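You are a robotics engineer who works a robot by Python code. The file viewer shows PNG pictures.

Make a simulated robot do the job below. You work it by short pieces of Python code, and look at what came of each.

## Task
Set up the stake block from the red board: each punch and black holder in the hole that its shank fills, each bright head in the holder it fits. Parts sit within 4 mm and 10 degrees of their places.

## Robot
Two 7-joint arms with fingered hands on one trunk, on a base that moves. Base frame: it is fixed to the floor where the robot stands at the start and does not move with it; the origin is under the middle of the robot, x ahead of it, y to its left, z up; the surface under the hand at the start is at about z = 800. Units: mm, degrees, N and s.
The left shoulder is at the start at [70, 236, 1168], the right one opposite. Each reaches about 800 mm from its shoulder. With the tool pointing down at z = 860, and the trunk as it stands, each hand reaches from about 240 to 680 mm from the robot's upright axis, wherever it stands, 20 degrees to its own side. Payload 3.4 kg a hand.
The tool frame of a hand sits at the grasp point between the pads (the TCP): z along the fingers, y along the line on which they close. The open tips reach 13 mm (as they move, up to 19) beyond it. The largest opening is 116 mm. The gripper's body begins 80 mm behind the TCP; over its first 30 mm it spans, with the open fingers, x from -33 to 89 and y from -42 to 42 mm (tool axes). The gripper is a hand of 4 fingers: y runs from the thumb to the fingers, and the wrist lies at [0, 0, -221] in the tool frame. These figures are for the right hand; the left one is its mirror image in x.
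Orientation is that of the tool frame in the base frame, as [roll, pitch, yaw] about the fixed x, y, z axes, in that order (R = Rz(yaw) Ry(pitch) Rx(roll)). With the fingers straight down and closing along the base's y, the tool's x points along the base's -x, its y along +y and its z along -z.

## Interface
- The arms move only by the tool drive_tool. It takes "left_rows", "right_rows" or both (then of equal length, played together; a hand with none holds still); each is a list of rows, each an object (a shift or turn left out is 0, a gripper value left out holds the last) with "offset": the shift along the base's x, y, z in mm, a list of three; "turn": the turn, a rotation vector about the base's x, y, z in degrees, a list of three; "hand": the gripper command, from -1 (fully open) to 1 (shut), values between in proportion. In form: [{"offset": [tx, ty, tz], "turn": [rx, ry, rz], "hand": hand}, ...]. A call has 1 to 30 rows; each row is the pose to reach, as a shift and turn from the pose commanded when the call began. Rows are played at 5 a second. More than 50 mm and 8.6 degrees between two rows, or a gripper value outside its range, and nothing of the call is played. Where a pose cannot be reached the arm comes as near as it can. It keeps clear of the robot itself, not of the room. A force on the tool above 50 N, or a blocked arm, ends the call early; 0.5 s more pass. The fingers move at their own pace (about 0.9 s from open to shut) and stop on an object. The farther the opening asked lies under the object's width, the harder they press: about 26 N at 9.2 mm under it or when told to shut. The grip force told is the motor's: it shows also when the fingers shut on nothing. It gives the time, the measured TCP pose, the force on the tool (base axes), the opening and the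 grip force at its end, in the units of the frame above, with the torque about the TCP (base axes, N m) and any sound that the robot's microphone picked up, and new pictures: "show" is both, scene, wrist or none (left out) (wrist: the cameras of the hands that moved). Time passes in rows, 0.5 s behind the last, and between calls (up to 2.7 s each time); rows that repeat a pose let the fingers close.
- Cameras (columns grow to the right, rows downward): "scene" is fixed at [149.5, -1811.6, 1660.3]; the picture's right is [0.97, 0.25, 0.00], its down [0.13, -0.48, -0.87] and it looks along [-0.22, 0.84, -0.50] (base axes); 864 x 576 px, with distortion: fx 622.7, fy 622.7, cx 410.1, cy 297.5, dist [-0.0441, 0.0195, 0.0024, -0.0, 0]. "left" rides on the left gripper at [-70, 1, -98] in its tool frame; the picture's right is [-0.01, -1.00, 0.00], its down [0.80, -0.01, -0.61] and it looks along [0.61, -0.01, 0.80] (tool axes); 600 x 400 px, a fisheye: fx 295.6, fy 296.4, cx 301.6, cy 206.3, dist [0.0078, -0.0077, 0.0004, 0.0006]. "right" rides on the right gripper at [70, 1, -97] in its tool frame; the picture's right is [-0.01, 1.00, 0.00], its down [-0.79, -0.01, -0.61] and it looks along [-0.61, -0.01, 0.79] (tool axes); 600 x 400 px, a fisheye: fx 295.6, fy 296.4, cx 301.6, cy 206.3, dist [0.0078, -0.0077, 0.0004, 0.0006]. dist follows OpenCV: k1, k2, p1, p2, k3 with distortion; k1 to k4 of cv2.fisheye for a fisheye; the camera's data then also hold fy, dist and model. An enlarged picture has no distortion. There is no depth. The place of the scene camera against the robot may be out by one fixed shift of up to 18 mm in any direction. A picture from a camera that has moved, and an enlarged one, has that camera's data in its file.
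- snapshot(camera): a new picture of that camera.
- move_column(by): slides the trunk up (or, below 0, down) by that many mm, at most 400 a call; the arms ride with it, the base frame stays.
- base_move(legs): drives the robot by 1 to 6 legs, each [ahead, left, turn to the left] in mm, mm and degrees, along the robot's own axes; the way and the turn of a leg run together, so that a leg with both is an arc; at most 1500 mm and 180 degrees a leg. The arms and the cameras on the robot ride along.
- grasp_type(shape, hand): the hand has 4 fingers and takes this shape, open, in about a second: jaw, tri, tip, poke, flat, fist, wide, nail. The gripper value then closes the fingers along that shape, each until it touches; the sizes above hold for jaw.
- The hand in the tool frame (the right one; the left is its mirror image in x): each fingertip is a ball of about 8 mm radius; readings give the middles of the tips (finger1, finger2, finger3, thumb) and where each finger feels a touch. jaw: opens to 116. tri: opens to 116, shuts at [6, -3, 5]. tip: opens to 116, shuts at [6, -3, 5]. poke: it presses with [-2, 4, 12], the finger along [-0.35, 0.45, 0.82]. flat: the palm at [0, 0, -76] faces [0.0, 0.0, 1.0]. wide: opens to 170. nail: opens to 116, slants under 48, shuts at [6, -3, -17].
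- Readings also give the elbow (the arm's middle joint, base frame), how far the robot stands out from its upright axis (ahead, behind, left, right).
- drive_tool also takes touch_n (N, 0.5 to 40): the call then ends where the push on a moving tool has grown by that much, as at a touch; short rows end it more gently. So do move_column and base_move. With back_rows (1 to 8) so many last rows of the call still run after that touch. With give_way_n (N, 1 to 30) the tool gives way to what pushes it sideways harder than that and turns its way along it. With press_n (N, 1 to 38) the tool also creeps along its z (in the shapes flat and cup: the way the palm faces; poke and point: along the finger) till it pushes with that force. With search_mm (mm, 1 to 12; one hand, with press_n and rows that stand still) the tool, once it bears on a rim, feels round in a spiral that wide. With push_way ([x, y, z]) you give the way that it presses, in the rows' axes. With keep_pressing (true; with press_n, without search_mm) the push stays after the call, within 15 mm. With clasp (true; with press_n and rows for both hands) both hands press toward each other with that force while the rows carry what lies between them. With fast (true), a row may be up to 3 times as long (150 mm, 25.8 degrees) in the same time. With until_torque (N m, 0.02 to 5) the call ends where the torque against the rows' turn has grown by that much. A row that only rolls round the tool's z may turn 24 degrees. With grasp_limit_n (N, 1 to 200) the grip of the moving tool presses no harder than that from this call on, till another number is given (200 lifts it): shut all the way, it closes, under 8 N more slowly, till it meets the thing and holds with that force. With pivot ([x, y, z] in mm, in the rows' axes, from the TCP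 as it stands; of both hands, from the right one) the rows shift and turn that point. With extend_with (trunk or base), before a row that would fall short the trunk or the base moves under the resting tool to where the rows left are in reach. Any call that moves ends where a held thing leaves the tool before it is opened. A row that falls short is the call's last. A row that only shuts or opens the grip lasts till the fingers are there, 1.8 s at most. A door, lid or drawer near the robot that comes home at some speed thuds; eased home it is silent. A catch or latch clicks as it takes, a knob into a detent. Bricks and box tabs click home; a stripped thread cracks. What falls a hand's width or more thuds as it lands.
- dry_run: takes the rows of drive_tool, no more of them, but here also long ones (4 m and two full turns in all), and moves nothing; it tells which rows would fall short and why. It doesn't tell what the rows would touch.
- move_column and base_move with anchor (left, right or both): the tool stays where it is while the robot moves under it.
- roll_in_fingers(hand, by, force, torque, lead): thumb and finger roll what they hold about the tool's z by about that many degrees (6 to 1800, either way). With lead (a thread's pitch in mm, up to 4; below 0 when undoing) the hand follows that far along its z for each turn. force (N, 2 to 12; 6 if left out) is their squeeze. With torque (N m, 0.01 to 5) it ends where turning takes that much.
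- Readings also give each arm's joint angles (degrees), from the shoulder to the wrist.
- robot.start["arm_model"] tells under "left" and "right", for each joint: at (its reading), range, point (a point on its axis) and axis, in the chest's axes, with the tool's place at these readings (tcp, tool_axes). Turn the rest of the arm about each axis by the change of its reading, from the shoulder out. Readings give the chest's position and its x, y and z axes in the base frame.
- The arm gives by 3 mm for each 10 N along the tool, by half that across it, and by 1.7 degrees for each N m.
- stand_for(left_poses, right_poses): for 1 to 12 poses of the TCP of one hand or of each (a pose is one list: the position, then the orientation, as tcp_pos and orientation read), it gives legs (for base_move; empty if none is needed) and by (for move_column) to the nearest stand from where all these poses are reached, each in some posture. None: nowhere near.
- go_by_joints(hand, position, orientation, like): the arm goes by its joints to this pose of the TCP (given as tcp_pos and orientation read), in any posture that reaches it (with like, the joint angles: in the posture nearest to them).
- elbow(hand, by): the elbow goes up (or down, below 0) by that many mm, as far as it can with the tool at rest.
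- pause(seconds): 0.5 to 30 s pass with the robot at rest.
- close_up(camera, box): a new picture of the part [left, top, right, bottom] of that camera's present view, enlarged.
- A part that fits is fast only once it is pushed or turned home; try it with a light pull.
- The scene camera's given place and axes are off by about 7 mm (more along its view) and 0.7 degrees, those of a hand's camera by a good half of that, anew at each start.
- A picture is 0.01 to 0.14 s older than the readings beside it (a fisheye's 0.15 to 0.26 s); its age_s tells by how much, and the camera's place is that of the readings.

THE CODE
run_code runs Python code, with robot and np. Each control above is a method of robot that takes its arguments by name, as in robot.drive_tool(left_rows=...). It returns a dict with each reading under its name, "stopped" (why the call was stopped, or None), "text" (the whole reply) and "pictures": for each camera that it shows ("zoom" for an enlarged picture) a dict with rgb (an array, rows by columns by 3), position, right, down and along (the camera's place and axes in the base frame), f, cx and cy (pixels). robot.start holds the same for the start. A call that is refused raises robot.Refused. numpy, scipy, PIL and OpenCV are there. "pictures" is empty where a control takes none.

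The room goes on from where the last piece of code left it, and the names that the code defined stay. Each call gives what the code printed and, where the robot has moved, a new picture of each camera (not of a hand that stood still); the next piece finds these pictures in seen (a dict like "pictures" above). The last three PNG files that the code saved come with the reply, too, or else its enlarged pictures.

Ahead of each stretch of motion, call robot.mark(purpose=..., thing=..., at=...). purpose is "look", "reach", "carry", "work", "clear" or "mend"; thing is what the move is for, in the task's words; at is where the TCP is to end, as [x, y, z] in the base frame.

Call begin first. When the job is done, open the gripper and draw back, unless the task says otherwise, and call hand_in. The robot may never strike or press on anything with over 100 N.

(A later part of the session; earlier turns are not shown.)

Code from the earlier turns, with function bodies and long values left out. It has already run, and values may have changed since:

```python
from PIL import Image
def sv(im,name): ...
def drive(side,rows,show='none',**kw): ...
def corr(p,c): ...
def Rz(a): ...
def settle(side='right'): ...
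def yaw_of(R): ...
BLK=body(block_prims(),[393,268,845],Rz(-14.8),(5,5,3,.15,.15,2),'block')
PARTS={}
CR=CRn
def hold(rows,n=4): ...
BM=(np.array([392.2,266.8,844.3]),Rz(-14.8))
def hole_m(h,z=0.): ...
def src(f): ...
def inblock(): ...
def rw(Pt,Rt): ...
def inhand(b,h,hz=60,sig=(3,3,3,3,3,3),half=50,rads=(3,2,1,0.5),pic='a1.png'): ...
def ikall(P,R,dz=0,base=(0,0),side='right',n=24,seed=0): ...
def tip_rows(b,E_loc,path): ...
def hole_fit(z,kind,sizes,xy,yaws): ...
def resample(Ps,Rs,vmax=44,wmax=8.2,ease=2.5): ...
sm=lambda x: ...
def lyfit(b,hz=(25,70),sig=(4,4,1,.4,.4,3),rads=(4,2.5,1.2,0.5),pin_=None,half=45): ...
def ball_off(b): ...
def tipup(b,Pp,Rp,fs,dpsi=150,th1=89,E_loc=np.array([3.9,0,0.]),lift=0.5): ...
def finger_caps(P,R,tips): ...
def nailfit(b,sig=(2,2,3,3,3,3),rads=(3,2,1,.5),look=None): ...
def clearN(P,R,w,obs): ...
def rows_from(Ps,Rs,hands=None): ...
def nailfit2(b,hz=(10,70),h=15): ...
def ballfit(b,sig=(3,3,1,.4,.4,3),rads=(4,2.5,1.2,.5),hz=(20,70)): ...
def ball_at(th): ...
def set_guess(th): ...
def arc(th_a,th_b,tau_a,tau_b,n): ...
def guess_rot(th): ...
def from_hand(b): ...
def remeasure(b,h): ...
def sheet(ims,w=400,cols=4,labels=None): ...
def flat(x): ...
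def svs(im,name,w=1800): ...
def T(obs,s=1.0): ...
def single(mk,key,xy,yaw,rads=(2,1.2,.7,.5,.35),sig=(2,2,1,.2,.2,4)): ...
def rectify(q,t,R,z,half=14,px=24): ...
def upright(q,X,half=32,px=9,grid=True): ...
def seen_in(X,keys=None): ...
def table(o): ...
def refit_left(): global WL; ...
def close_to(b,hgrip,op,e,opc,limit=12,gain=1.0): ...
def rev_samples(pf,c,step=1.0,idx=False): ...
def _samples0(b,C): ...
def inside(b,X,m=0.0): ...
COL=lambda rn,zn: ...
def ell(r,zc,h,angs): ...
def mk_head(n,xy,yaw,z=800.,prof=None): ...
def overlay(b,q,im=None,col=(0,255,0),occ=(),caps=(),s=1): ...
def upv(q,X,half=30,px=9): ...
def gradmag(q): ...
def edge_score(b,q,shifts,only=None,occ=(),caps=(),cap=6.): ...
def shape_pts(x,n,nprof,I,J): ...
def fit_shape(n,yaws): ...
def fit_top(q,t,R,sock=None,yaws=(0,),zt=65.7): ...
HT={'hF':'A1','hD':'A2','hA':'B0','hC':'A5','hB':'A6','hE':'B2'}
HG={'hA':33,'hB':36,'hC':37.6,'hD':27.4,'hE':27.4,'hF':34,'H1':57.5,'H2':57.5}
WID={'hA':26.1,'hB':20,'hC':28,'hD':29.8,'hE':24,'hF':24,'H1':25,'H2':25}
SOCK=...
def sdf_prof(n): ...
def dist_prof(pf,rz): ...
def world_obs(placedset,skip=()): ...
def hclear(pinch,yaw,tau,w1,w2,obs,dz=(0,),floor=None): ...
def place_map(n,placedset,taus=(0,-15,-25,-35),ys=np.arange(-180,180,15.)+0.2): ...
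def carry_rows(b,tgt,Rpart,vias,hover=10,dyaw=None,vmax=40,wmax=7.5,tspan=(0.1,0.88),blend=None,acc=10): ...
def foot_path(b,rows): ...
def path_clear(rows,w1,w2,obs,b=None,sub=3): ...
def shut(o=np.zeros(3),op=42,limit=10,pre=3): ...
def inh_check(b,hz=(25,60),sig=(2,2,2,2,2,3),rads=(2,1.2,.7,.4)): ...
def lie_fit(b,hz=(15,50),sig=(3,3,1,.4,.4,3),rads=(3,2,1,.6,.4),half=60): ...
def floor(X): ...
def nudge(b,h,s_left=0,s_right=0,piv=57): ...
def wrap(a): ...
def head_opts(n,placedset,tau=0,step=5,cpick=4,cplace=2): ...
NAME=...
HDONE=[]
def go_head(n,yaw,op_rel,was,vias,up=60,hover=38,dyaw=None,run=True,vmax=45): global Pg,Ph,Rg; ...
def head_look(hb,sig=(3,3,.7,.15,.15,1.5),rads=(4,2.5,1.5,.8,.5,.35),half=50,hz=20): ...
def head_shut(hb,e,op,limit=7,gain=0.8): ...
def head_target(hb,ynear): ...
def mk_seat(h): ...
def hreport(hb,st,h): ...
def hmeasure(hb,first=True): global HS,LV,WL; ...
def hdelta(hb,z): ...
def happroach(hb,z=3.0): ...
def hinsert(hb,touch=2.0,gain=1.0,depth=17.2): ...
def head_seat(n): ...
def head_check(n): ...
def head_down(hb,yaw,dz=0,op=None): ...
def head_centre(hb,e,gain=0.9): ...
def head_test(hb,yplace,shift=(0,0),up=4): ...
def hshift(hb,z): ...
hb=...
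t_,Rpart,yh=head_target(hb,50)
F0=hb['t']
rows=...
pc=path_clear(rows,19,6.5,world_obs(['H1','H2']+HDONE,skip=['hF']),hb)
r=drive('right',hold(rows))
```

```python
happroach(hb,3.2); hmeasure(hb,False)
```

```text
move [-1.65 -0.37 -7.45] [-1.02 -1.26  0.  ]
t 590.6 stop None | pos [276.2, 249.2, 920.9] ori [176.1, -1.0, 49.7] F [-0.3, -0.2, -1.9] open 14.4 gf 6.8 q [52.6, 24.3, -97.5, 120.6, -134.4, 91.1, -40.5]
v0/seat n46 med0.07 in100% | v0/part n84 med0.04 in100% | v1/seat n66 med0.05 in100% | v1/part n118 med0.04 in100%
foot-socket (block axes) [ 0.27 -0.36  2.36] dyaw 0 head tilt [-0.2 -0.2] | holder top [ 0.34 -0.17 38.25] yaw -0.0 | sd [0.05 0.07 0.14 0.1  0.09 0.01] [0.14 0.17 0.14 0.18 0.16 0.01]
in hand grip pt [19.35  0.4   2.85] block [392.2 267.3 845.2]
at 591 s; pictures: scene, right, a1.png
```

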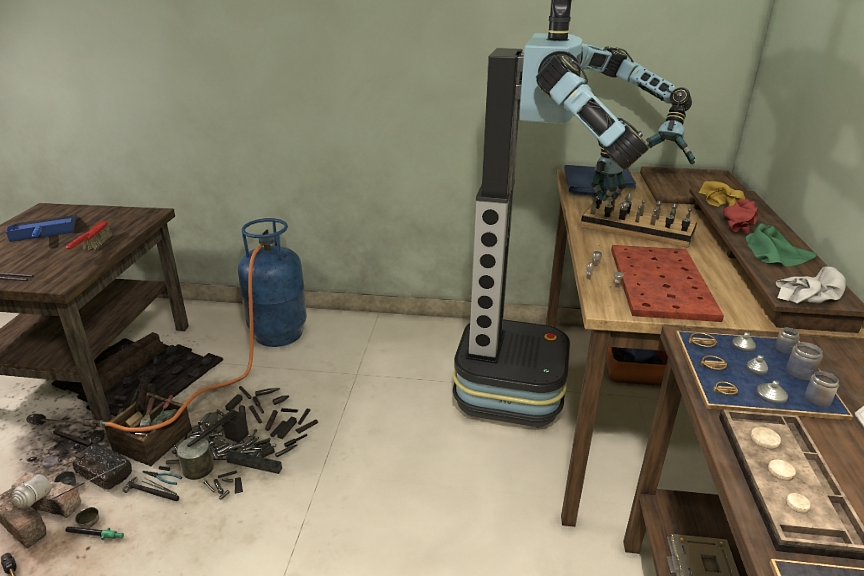

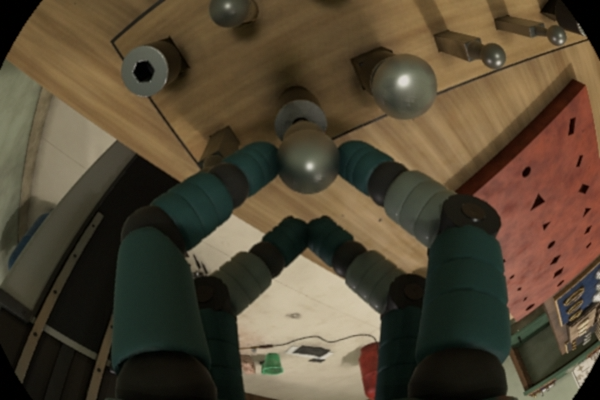

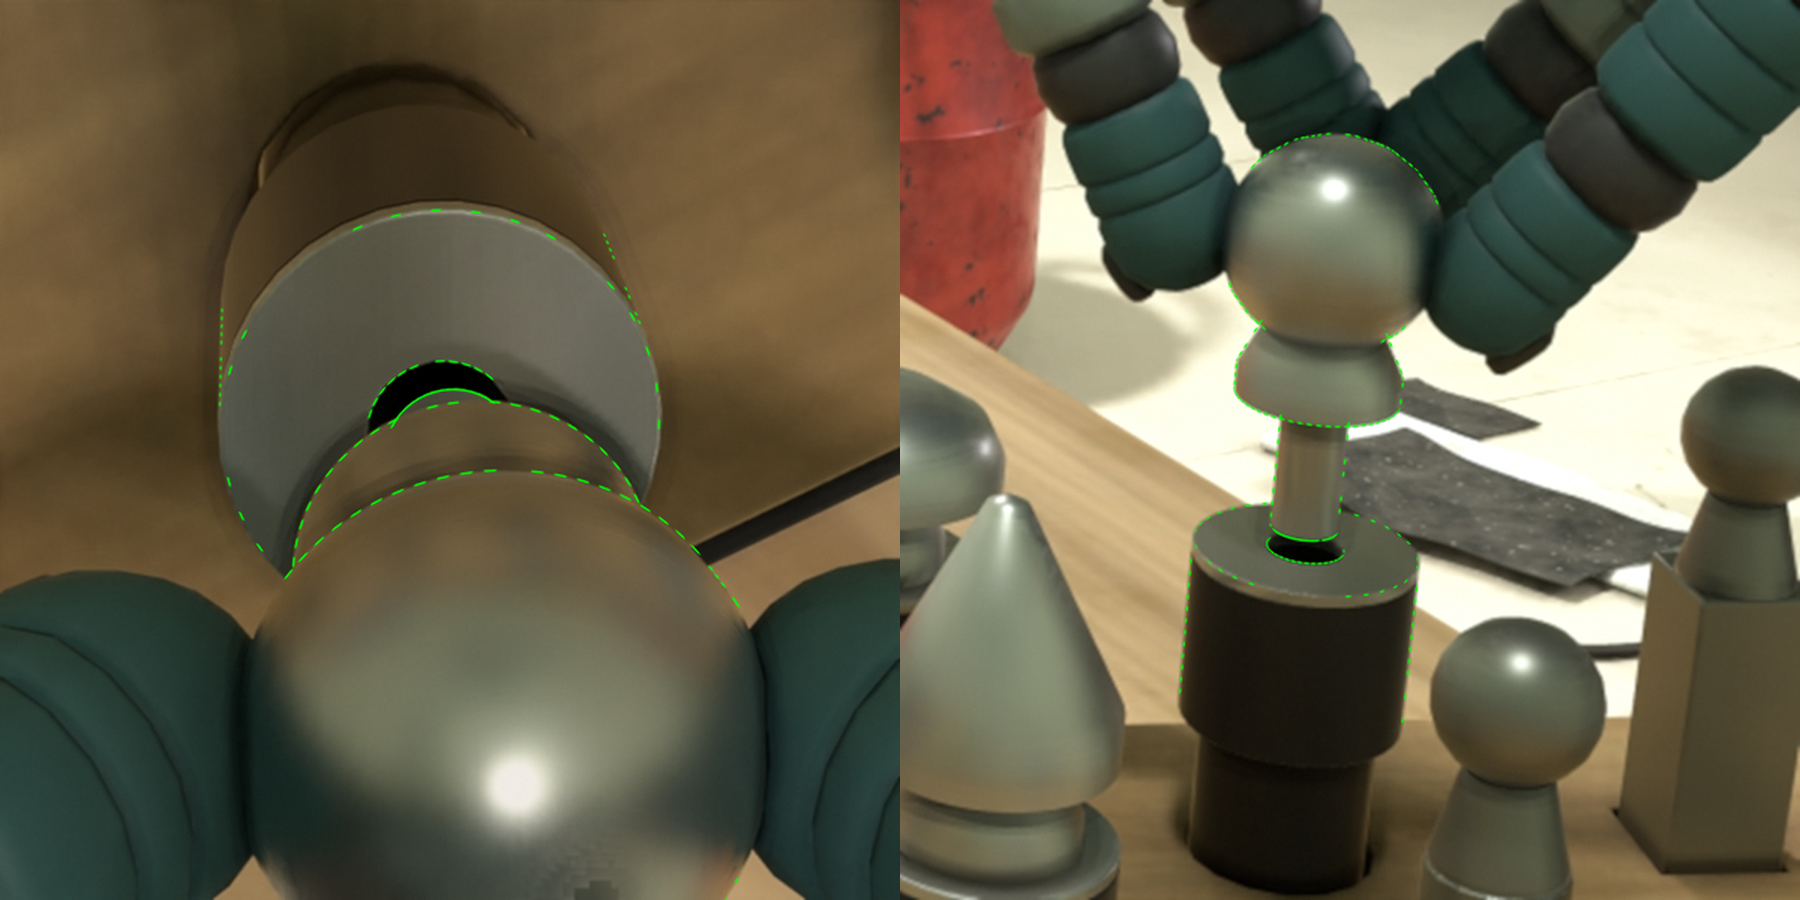

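```python
d=hinsert(hb,gain=0.85)
```

```text
t 594.6 stop stopped in row 17 (right hand): the force on the tool changed by as much as was asked; the commanded pose now lies on the row's line, as far along as the tool got | pos [274.4, 249.3, 903.3] ori [176.1, -1.0, 49.7] F [-0.4, -0.3, -0.4] open 12.7 gf 7.3 q [51.4, 24.2, -99.1, 118.3, -136.3, 88.7, -41.0]
foot vs socket [ -0.3   0.2 -16.1] [[18.9, 13.4, 4.6], None, None, [18.0, -11.1, 4.0]]
at 595 s; pictures: scene, right, a1.png
```

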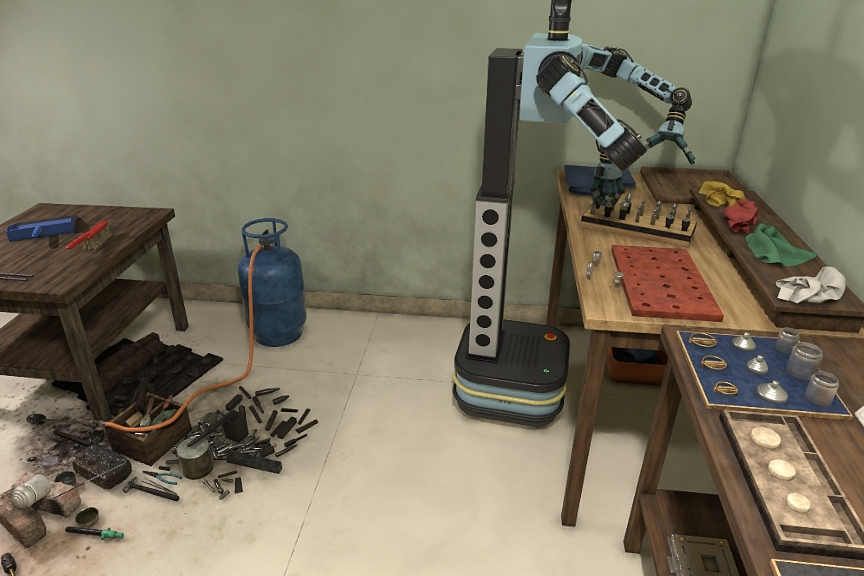

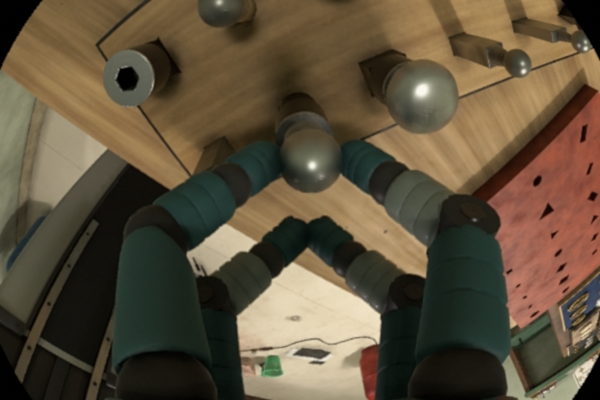

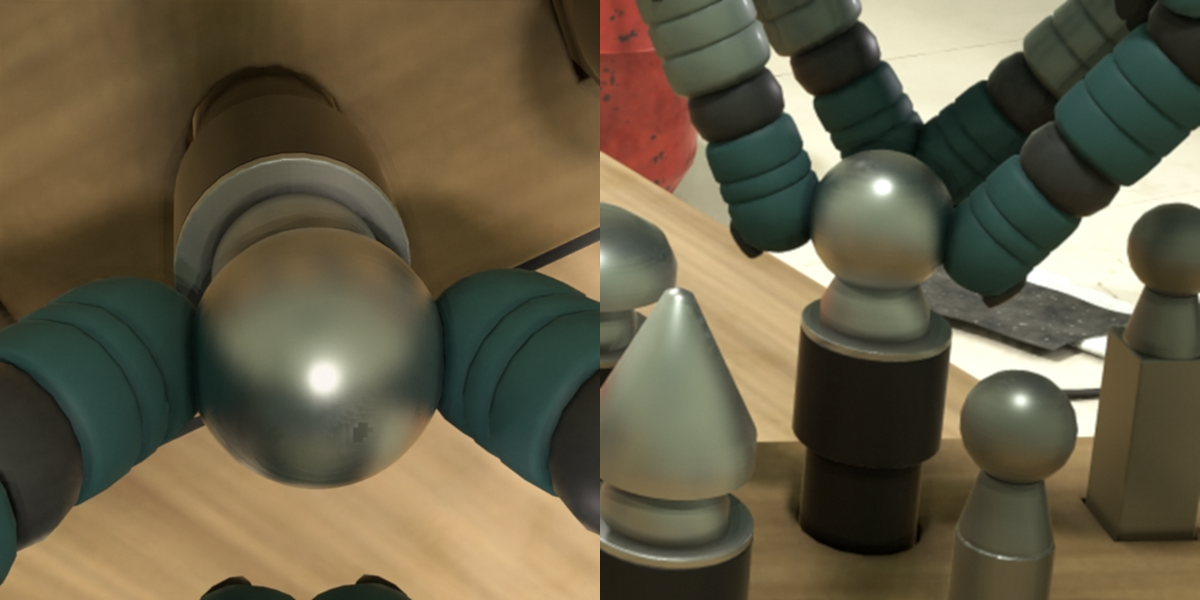

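```python
head_seat('hF')
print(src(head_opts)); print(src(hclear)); 
a=PARTS['hA']; print(a['prims'],a['t'],yaw_of(a['R']),WID['hA'],HG['hA'],SOCK['B0'])
go_head('hA',29,WID['hF']+9,NAME['hF'],[[255,120,945]],up=48,hover=40,run=False)
```

```text
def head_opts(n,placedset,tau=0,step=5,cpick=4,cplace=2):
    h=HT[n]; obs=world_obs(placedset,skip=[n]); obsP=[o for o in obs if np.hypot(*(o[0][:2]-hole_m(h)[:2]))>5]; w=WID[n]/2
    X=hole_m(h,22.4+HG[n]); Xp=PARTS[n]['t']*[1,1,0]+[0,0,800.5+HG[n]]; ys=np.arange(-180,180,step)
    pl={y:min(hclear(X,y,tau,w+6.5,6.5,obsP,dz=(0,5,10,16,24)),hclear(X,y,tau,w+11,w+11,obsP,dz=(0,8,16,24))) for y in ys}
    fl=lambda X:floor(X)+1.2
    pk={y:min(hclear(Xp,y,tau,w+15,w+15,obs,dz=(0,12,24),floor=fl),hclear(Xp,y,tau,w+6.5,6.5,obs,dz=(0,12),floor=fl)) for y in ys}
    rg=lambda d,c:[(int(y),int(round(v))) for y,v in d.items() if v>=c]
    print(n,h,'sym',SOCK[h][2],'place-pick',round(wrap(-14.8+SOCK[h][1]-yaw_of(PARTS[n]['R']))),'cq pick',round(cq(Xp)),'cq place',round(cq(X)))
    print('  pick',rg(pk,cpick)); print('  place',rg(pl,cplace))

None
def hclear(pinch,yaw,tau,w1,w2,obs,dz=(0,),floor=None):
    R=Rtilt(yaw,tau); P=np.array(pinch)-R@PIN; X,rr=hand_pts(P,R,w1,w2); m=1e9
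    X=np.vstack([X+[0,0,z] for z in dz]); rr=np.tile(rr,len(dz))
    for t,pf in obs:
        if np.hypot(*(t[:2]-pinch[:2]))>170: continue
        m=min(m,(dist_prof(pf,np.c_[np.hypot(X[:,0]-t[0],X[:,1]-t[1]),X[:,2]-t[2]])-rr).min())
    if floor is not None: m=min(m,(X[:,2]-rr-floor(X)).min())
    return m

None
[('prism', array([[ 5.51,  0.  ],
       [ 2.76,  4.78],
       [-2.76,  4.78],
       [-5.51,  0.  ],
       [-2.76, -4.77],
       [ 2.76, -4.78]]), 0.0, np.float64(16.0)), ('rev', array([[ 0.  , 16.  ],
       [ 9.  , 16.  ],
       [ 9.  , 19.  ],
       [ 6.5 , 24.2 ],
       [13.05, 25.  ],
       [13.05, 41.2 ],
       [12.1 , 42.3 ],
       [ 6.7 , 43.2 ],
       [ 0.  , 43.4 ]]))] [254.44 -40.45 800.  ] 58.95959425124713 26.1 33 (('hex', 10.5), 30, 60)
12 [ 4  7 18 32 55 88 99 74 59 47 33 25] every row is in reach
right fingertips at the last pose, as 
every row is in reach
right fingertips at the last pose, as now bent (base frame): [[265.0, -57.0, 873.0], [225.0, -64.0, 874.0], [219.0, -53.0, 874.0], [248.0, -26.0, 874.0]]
at 595 s; pictures: scene
```

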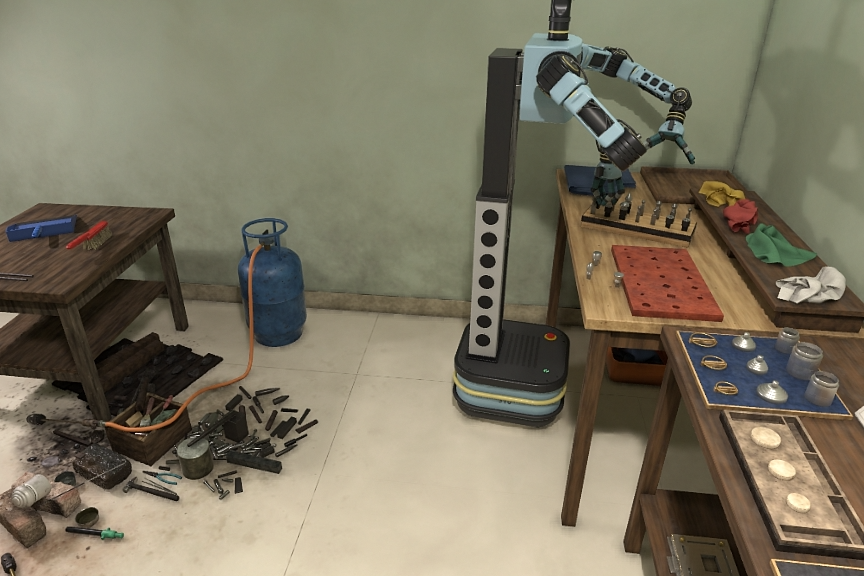

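```python
head_opts('hA',['H1','H2']+HDONE)
r=go_head('hA',29,WID['hF']+9,NAME['hF'],[[255,120,945]],up=48,hover=40,vmax=40)
if r is not None and not r['stopped']:
    hb=PARTS['hA']; hb['t'][2]=800.5; yA0=yaw_of(hb['R']); e=head_look(hb); sv(head_check('hF'),'a2.png')
```

```text
hA B0 sym 60 place-pick -44 cq pick -37 cq place 27
  pick [(-180, 24), (-175, 24), (-170, 24), (-165, 24), (-160, 24), (-155, 24), (-150, 24), (-145, 24), (-140, 24), (-135, 24), (-130, 24), (-125, 24), (-120, 24), (-115, 24), (-110, 24), (-105, 24), (-100, 24), (-95, 24), (-90, 24), (-85, 24), (-80, 24), (-75, 24), (-70, 24), (-65, 24), (-60, 24), (-55, 24), (-50, 24), (-45, 24), (-40, 24), (-35, 24), (-30, 24), (-25, 24), (-20, 24), (-15, 24), (-10, 24), (-5, 24), (0, 24), (5, 24), (10, 24), (15, 24), (20, 24), (25, 24), (30, 24), (35, 24), (40, 24), (45, 24), (50, 24), (55, 24), (60, 24), (65, 24), (70, 24), (75, 24), (80, 24), (85, 24), (90, 24), (95, 24), (100, 24), (105, 24), (110, 24), (115, 24), (120, 24), (125, 24), (130, 24), (135, 24), (140, 24), (145, 24), (150, 24), (155, 24), (160, 24), (165, 24), (170, 24), (175, 24)]
  place [(-140, 3), (-135, 7), (-130, 10), (-125, 12), (-120, 10), (-115, 9), (-110, 9), (-105, 8), (-100, 9), (-95, 9), (-90, 10), (-85, 11), (-80, 13), (-75, 15), (-70, 16), (-65, 18), (-60, 21), (-55, 23), (-50, 25), (-45, 25), (-40, 23), (-35, 22), (-30, 20), (-25, 20), (-20, 19), (-15, 19), (-10, 19), (-5, 20), (0, 21), (5, 20), (10, 16), (15, 13), (20, 10), (25, 7), (30, 5), (35, 3), (40, 2), (45, 2), (50, 3), (55, 5), (60, 8), (65, 8), (70, 9), (75, 8), (80, 9), (85, 8), (90, 8), (95, 5), (100, 3), (105, 2), (110, 2)]
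12 [ 4  8 19 34 57 89 99 75 60 48 34 25] every row is in reach
right fingertips at the last pose, as 
t 600.1 stop None | pos [238.2, -48.9, 879.6] ori [179.8, 0.1, 29.0] F [0.0, 0.5, -0.9] open 42.1 gf 0.0 q [45.3, 88.7, -101.1, 131.8, -135.3, 53.0, -59.7]
v0/part n89 med0.02 in99%
hA [255.75 -40.35 797.97] shift [ 1.31  0.1  -2.53] yaw 59.0 tilt [0.1 0. ] off pinch (tool) [ 1.92  0.67 43.16] [0.06 0.04 0.18 0.13 0.14 1.5 ]
v0/seat n25 med0.11 in96% | v0/set n81 med0.05 in100%
hF collar over holder top [0.43 0.1  0.9 ] tilt [-0.1 -0. ]
at 600 s; pictures: scene, right, a1.png, a2.png
```

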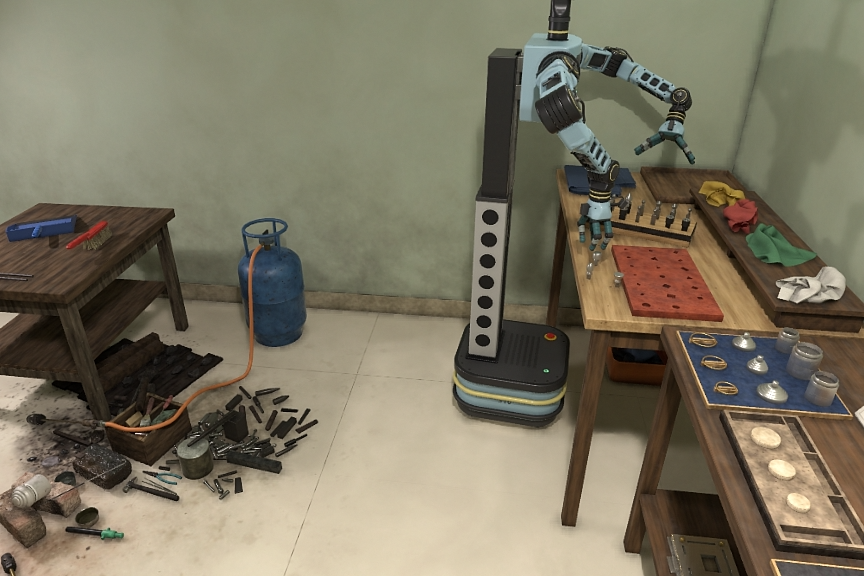

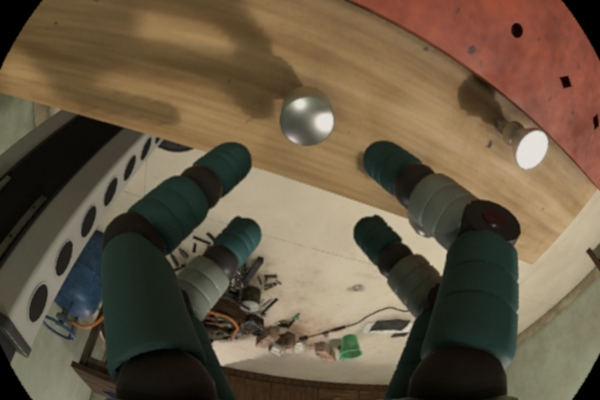

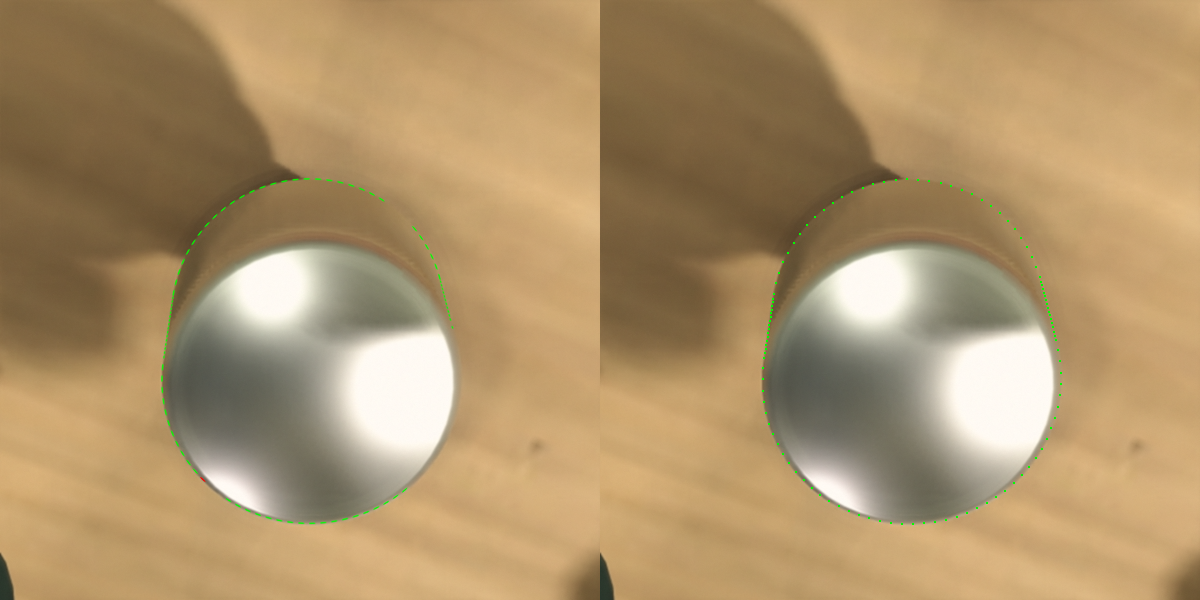

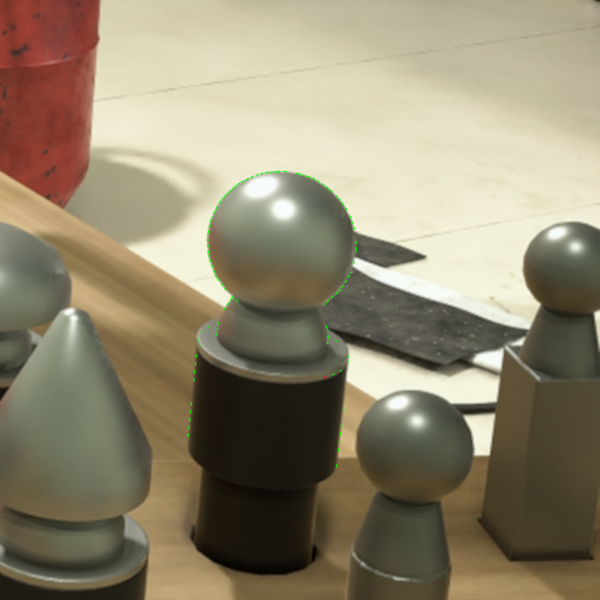

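```python
c=settle()['position'] if False else None
q=corr(settle(),CR); C=np.array(q['position']); s=(800.3+33-C[2])/(hb['t'][2]+33-C[2]); G=C+(hb['t']+[0,0,33]-C)*s; print(G,s)
hb['t']=G-[0,0,33]; hb['R']=Rz(yA0)
head_down(hb,29)
e=head_look(hb,rads=(3,2,1,.6,.35),half=70)
```

```text
[256.49 -39.89 833.3 ] 0.9833505396765527
lag [-1.  -0.3  0.1]
t 602.0 stop None | pos [240.9, -49.0, 838.7] ori [179.7, -0.2, 28.5] F [-0.1, -0.7, -0.8] open 42.1 gf 0.0 q [42.0, 81.9, -102.5, 123.9, -139.5, 48.8, -56.0]
v0/part n114 med0.04 in98%
hA [256.2  -40.05 798.53] shift [-0.29 -0.16 -1.77] yaw 59.0 tilt [ 0.1 -0.1] off pinch (tool) [-0.2   0.64  1.34] [0.05 0.03 0.11 0.11 0.11 1.05]
at 602 s; pictures: scene, right, a1.png
```

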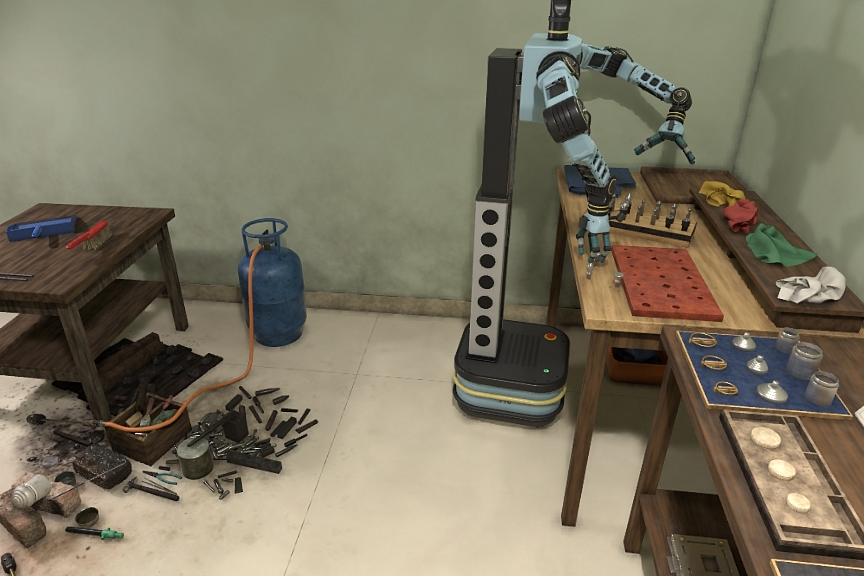

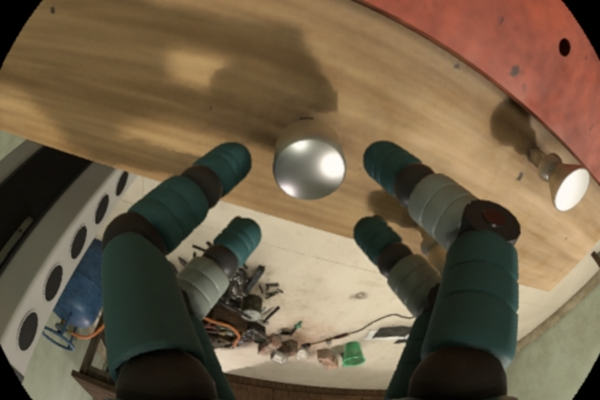

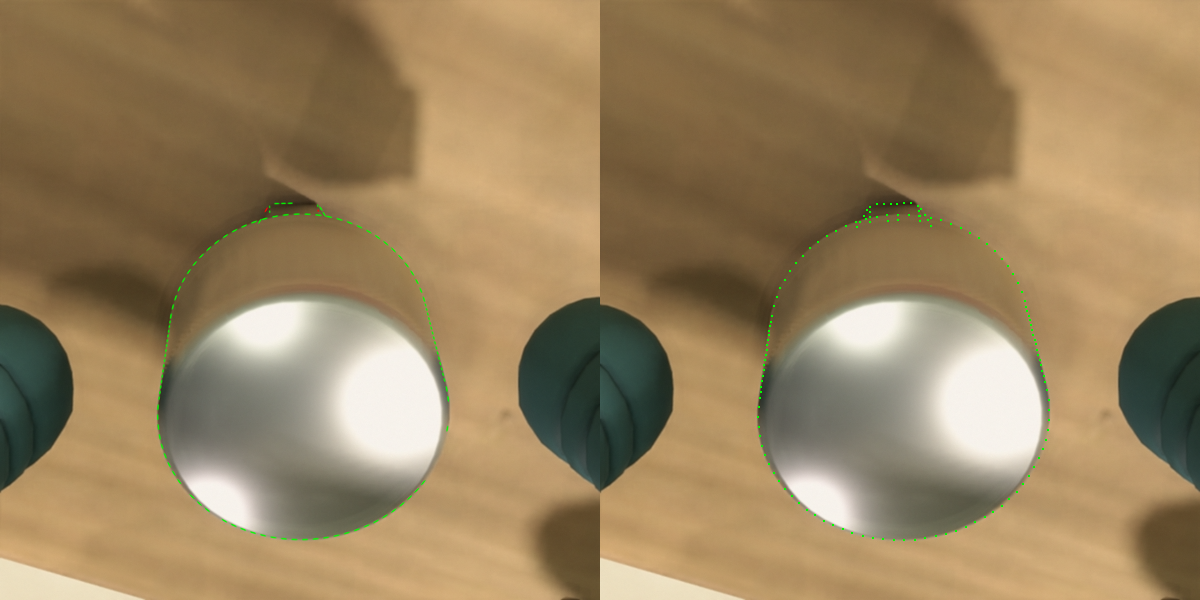

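```python
e=head_shut(hb,np.array([0.3,0.7,0.2]),42,gain=0.8)
```

```text
t 604.5 stop None | pos [240.3, -48.8, 837.4] ori [179.7, -0.2, 28.5] F [-0.4, 0.9, 0.4] open 14.7 gf 0.1 q [42.0, 81.8, -102.5, 123.6, -139.4, 48.7, -56.2]
t 605.3 stop None | pos [240.3, -49.1, 837.1] ori [179.7, -0.1, 28.5] F [0.3, 0.6, -1.2] open 15.1 gf 6.8 q [42.0, 81.8, -102.5, 123.6, -139.4, 48.7, -56.2]
tips [[18.7, 18.6, 3.3], [-18.2, 4.2, 4.7], [-19.5, -7.2, 4.0], [19.7, -18.8, 4.1]] touch [[18.7, 12.8, 4.2], None, None, [17.9, -12.6, 4.0]]
v0/part n80 med0.02 in100%
hA [256.79 -41.18 799.33] shift [ 0.59 -1.13  0.79] yaw 59.1 tilt [ 0.5 -0.2] off pinch (tool) [-0.92 -0.05  0.06] [0.07 0.04 0.14 0.13 0.14 0.65]
at 605 s; pictures: scene, right, a1.png
```

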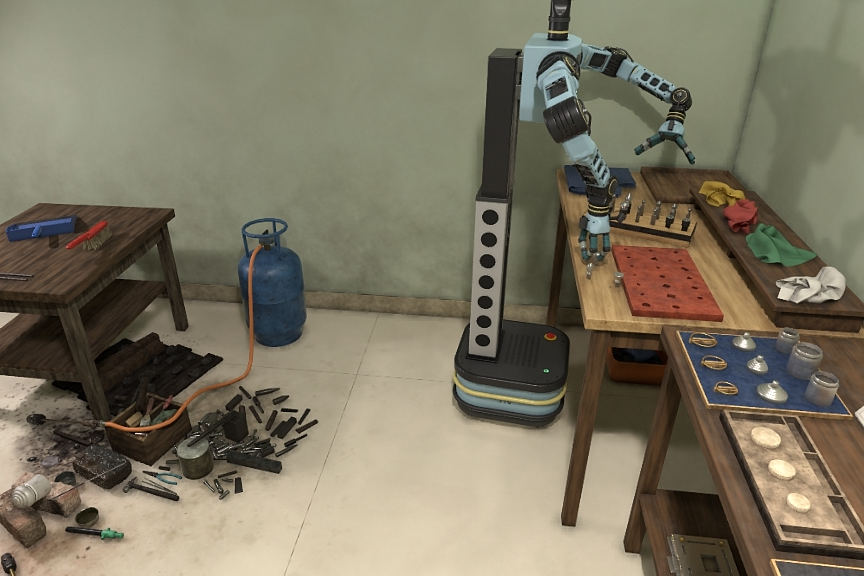

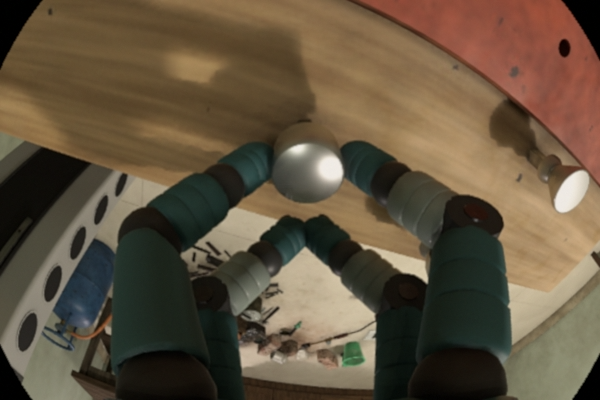

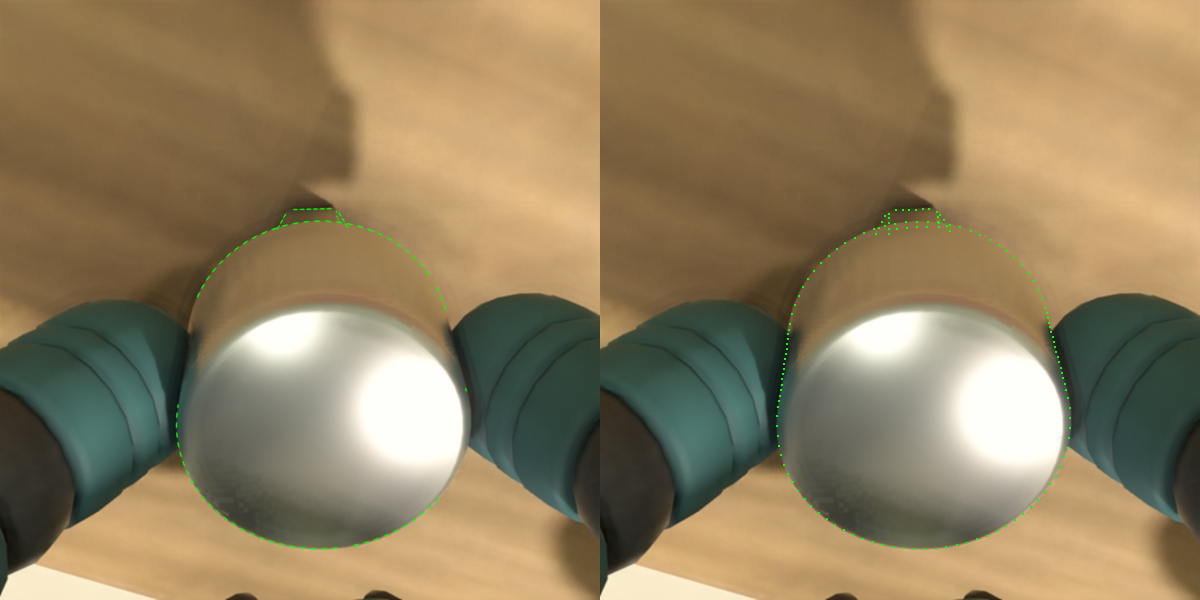

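```python
print(hole_m('B0'),head_target(hb,-15)[2])
head_test(hb,-15,shift=(0,0),up=5)
```

```text
[255.11 335.13 844.3 ] -15.213007430182245
t 606.8 stop None | pos [240.2, -48.1, 842.2] ori [179.7, -0.1, 28.5] F [0.7, -0.8, -1.1] open 15.1 gf 7.0 q [42.2, 82.5, -102.2, 124.6, -139.0, 49.2, -56.5]
[[18.7, 18.6, 3.3], [-18.2, 4.2, 4.7], [-19.5, -7.2, 4.0], [19.7, -18.8, 4.1]] [[18.0, 12.9, 4.4], None, None, [19.1, -13.1, 3.7]]
v0/part n82 med0.02 in99%
hA [256.34 -41.44 804.79] shift [-0.03  0.11  0.18] yaw 59.4 tilt [ 0.6 -0.7] off pinch (tool) [-0.94  0.07 -0.12] [0.07 0.04 0.13 0.13 0.15 0.63]
at 607 s; pictures: scene, right, a1.png
```

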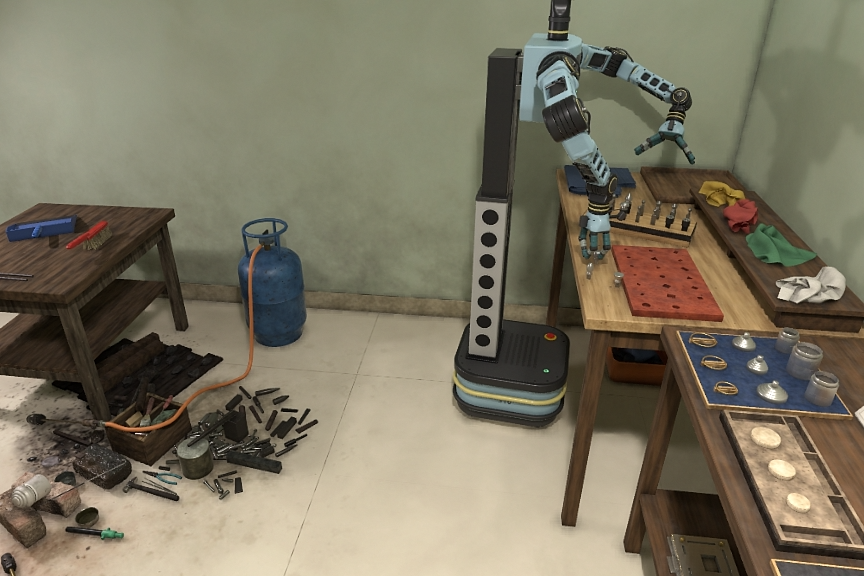

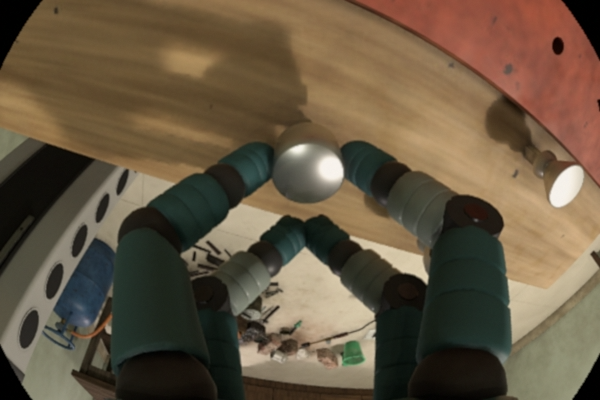

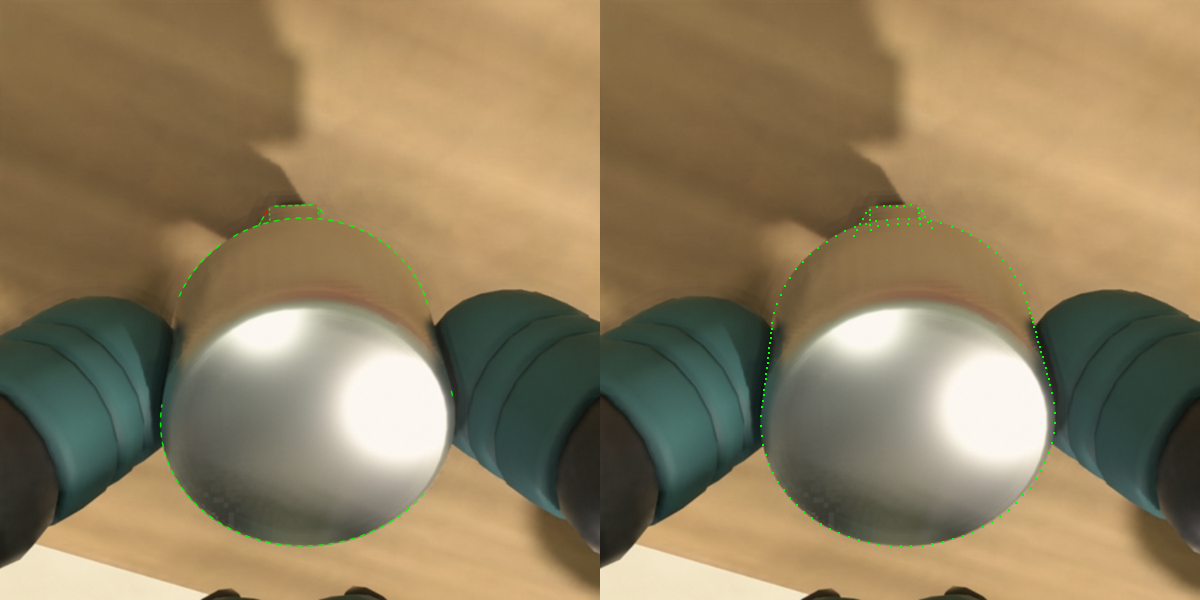

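```python
BLK['t'],BLK['R']=BM[0].copy(),BM[1].copy()
t_,Rpart,yh=head_target(hb,-15)
F0=hb['t']
rows=carry_rows(hb,t_,Rpart,[[F0[0]+2,F0[1]+2,840],[262,205,932],[256,310,932],np.r_[t_[:2],915]],hover=9,vmax=27,wmax=6.5,acc=5,tspan=(.1,.85),blend=[20,40,16,10])
pc=path_clear(rows,20,6.5,world_obs(['H1','H2']+HDONE,skip=['hA']),hb)
d_=robot.dry_run(right_rows=rows[:30])['text']; print(len(rows),pc,d_[:300])
if len(rows)<=30 and pc[0].min()>10 and pc[1][:-3].min()>12 and 'every row is in reach' in d_:
    r=drive('right',hold(rows))
    if not r['stopped']:
        print(r.get('right_touch')); hmeasure(hb)
```

```text
22 [[33 37 45 58 77 99 99 99 99 99 90 74 60 51 47 48 52 53 50 43 37 33]
 [75 76 78 86 99 99 99 99 99 99 99 84 63 44 31 27 29 36 34 22 13  9]] every row is in reach
right fingertips at the last pose, as now bent (base frame): [[252.0, 318.0, 926.0], [219.0, 342.0, 924.0], [222.0, 353.0, 925.0], [262.0, 355.0, 925.0]]
t 609.1 stop stopped in row 10 (right hand): the held thing left the tool; the commanded pose is now the measured one | pos [242.1, 49.5, 911.9] ori [179.6, 0.0, 17.4] F [0.8, 0.1, -0.3] open 3.9 gf 0.1 q [47.4, 73.6, -98.5, 139.9, -138.2, 70.6, -31.2]
at 609 s; pictures: scene, right
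```

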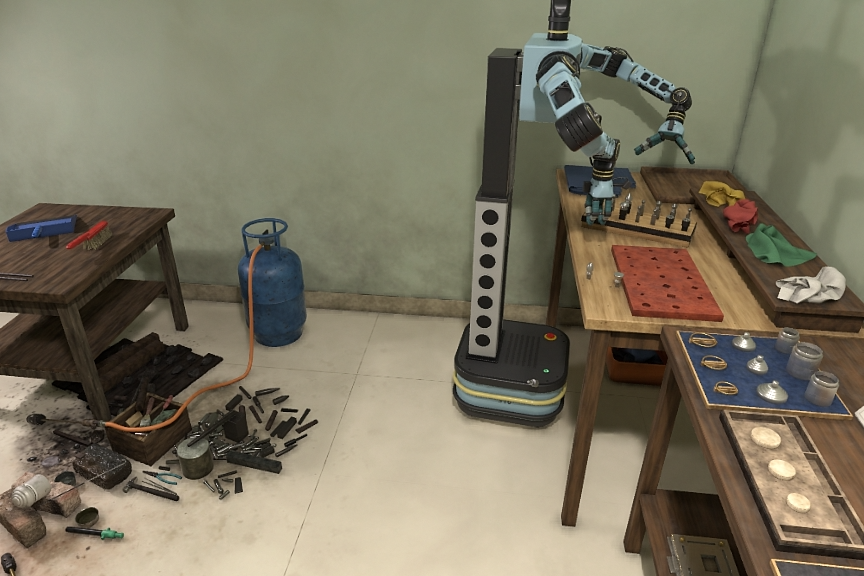

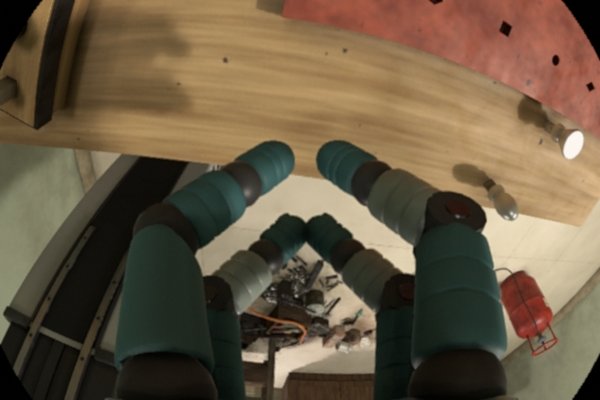

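```python
print(r['text'])
s_=robot.snapshot(camera='scene'); print(s_['text'][-600:])
z=robot.close_up(camera='scene',box=[400,300,700,500]); 
sv(s_['pictures']['scene']['rgb'],'a1.png'); sv(z['pictures']['zoom']['rgb'],'a2.png')
sv(robot.snapshot(camera='right')['pictures']['right']['rgb'],'a3.png')
```

```text
time_s: 609.1
left_tcp_pos: [458.8, 455.0, 1000.3]
left_orientation: [-179.9, -35.2, -108.0]
left_contact_force: [0.1, -0.8, -0.1]
left_ft_torque: [-0.02, 0.01, 0.0]
left_opening: 167.6
left_gripper_force: 0.1
left_shape: wide
left_fingertips: [[-18.9, 94.3, -13.8], [18.5, 91.7, -11.9], [18.8, -94.5, -12.7], [-19.2, -92.7, -12.1]]
left_joint angles: [72.8, 56.9, -93.3, 91.1, -63.1, 65.3, 4.3]
left_elbow: [245.8, 728.4, 1276.5]
right_tcp_pos: [242.1, 49.5, 911.9]
right_orientation: [179.6, 0.0, 17.4]
right_contact_force: [0.8, 0.1, -0.3]
right_ft_torque: [-0.02, -0.02, 0.02]
right_opening: 3.9
right_gripper_force: 0.1
right_shape: tip
right_fingertips: [[18.9, 10.6, 3.7], [-18.7, 6.3, 5.9], [-19.2, -7.2, 6.4], [18.7, -13.4, 4.5]]
right_joint angles: [47.4, 73.6, -98.5, 139.9, -138.2, 70.6, -31.2]
right_elbow: [154.5, -215.5, 1255.8]
right joints allow a turn about the tool's z of: [210.0, -150.0]
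trunk travel left (down, up): [-837.0, 103.0]
robot x, y, heading: [11.2, 275.2, -0.3]
stands out: [555.0, 263.0, 514.0, 553.0]
chest position: [13.2, 275.0, 1330.2]
chest axes: [[1.0, -0.0004, -0.0017], [0.0004, 1.0, 0.0005], [0.0017, -0.0005, 1.0]]
heard: thud
stopped in row 10 (right hand): the held thing left the tool; the commanded pose is now the measured one
taken
at 612 s; pictures: a1.png, a2.png, a3.png
```

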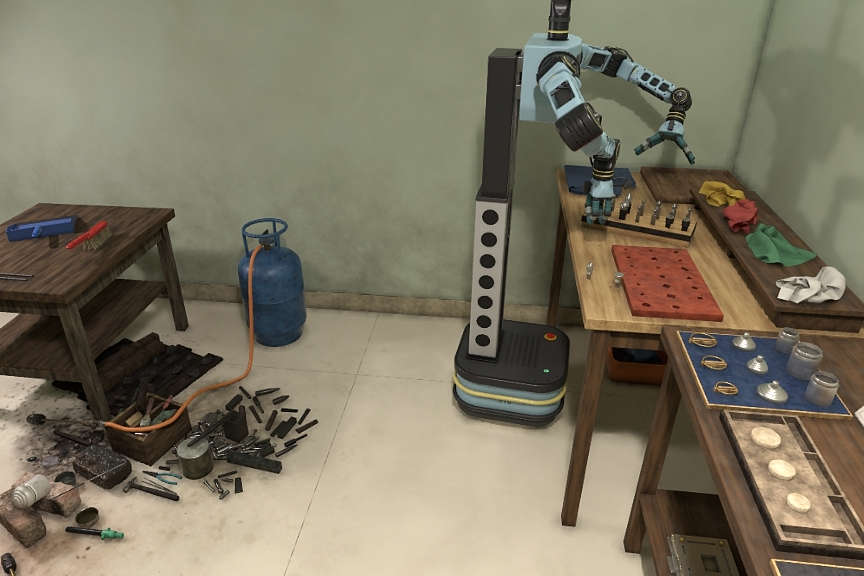

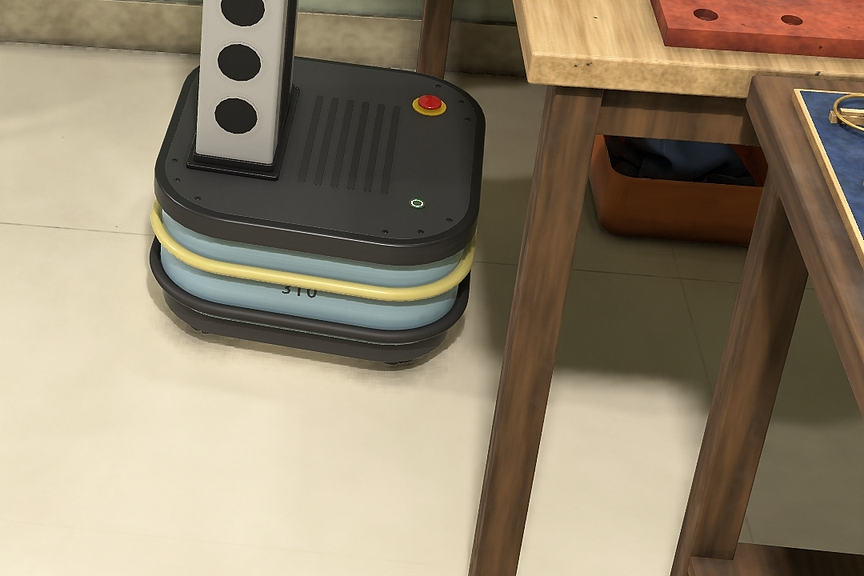

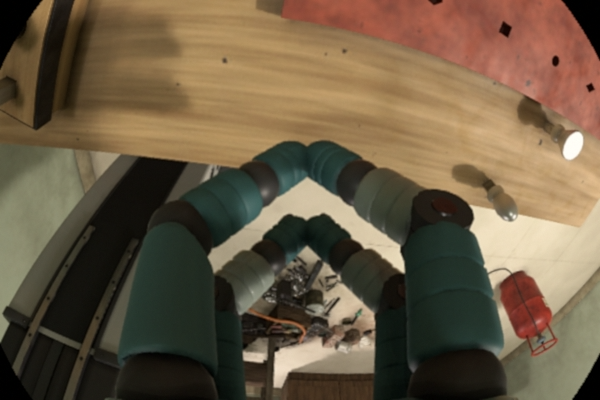

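```python
import cv2
s0=robot.start['pictures']['scene']['rgb'].astype(float)
ims=[robot.snapshot(camera='scene')['pictures']['scene']['rgb'].astype(float) for k in range(3)]
s1=np.mean(ims,0)
d=np.abs(cv2.GaussianBlur(s1-s0*(s1[450:,250:500].mean()/s0[450:,250:500].mean()),(0,0),1)).max(2)
sv(np.array(Image.fromarray(np.clip(d*6,0,255).astype(np.uint8)).resize((1728,1152))),'a1.png')
sv(np.array(Image.fromarray(s1.astype(np.uint8)).resize((1728,1152),Image.LANCZOS)),'a2.png')
sv(robot.snapshot(camera='left')['pictures']['left']['rgb'],'a3.png')
print(seen.keys())
```

```text
dict_keys(['scene', 'right', 'left'])
at 612 s; pictures: a1.png, a2.png, a3.png
```

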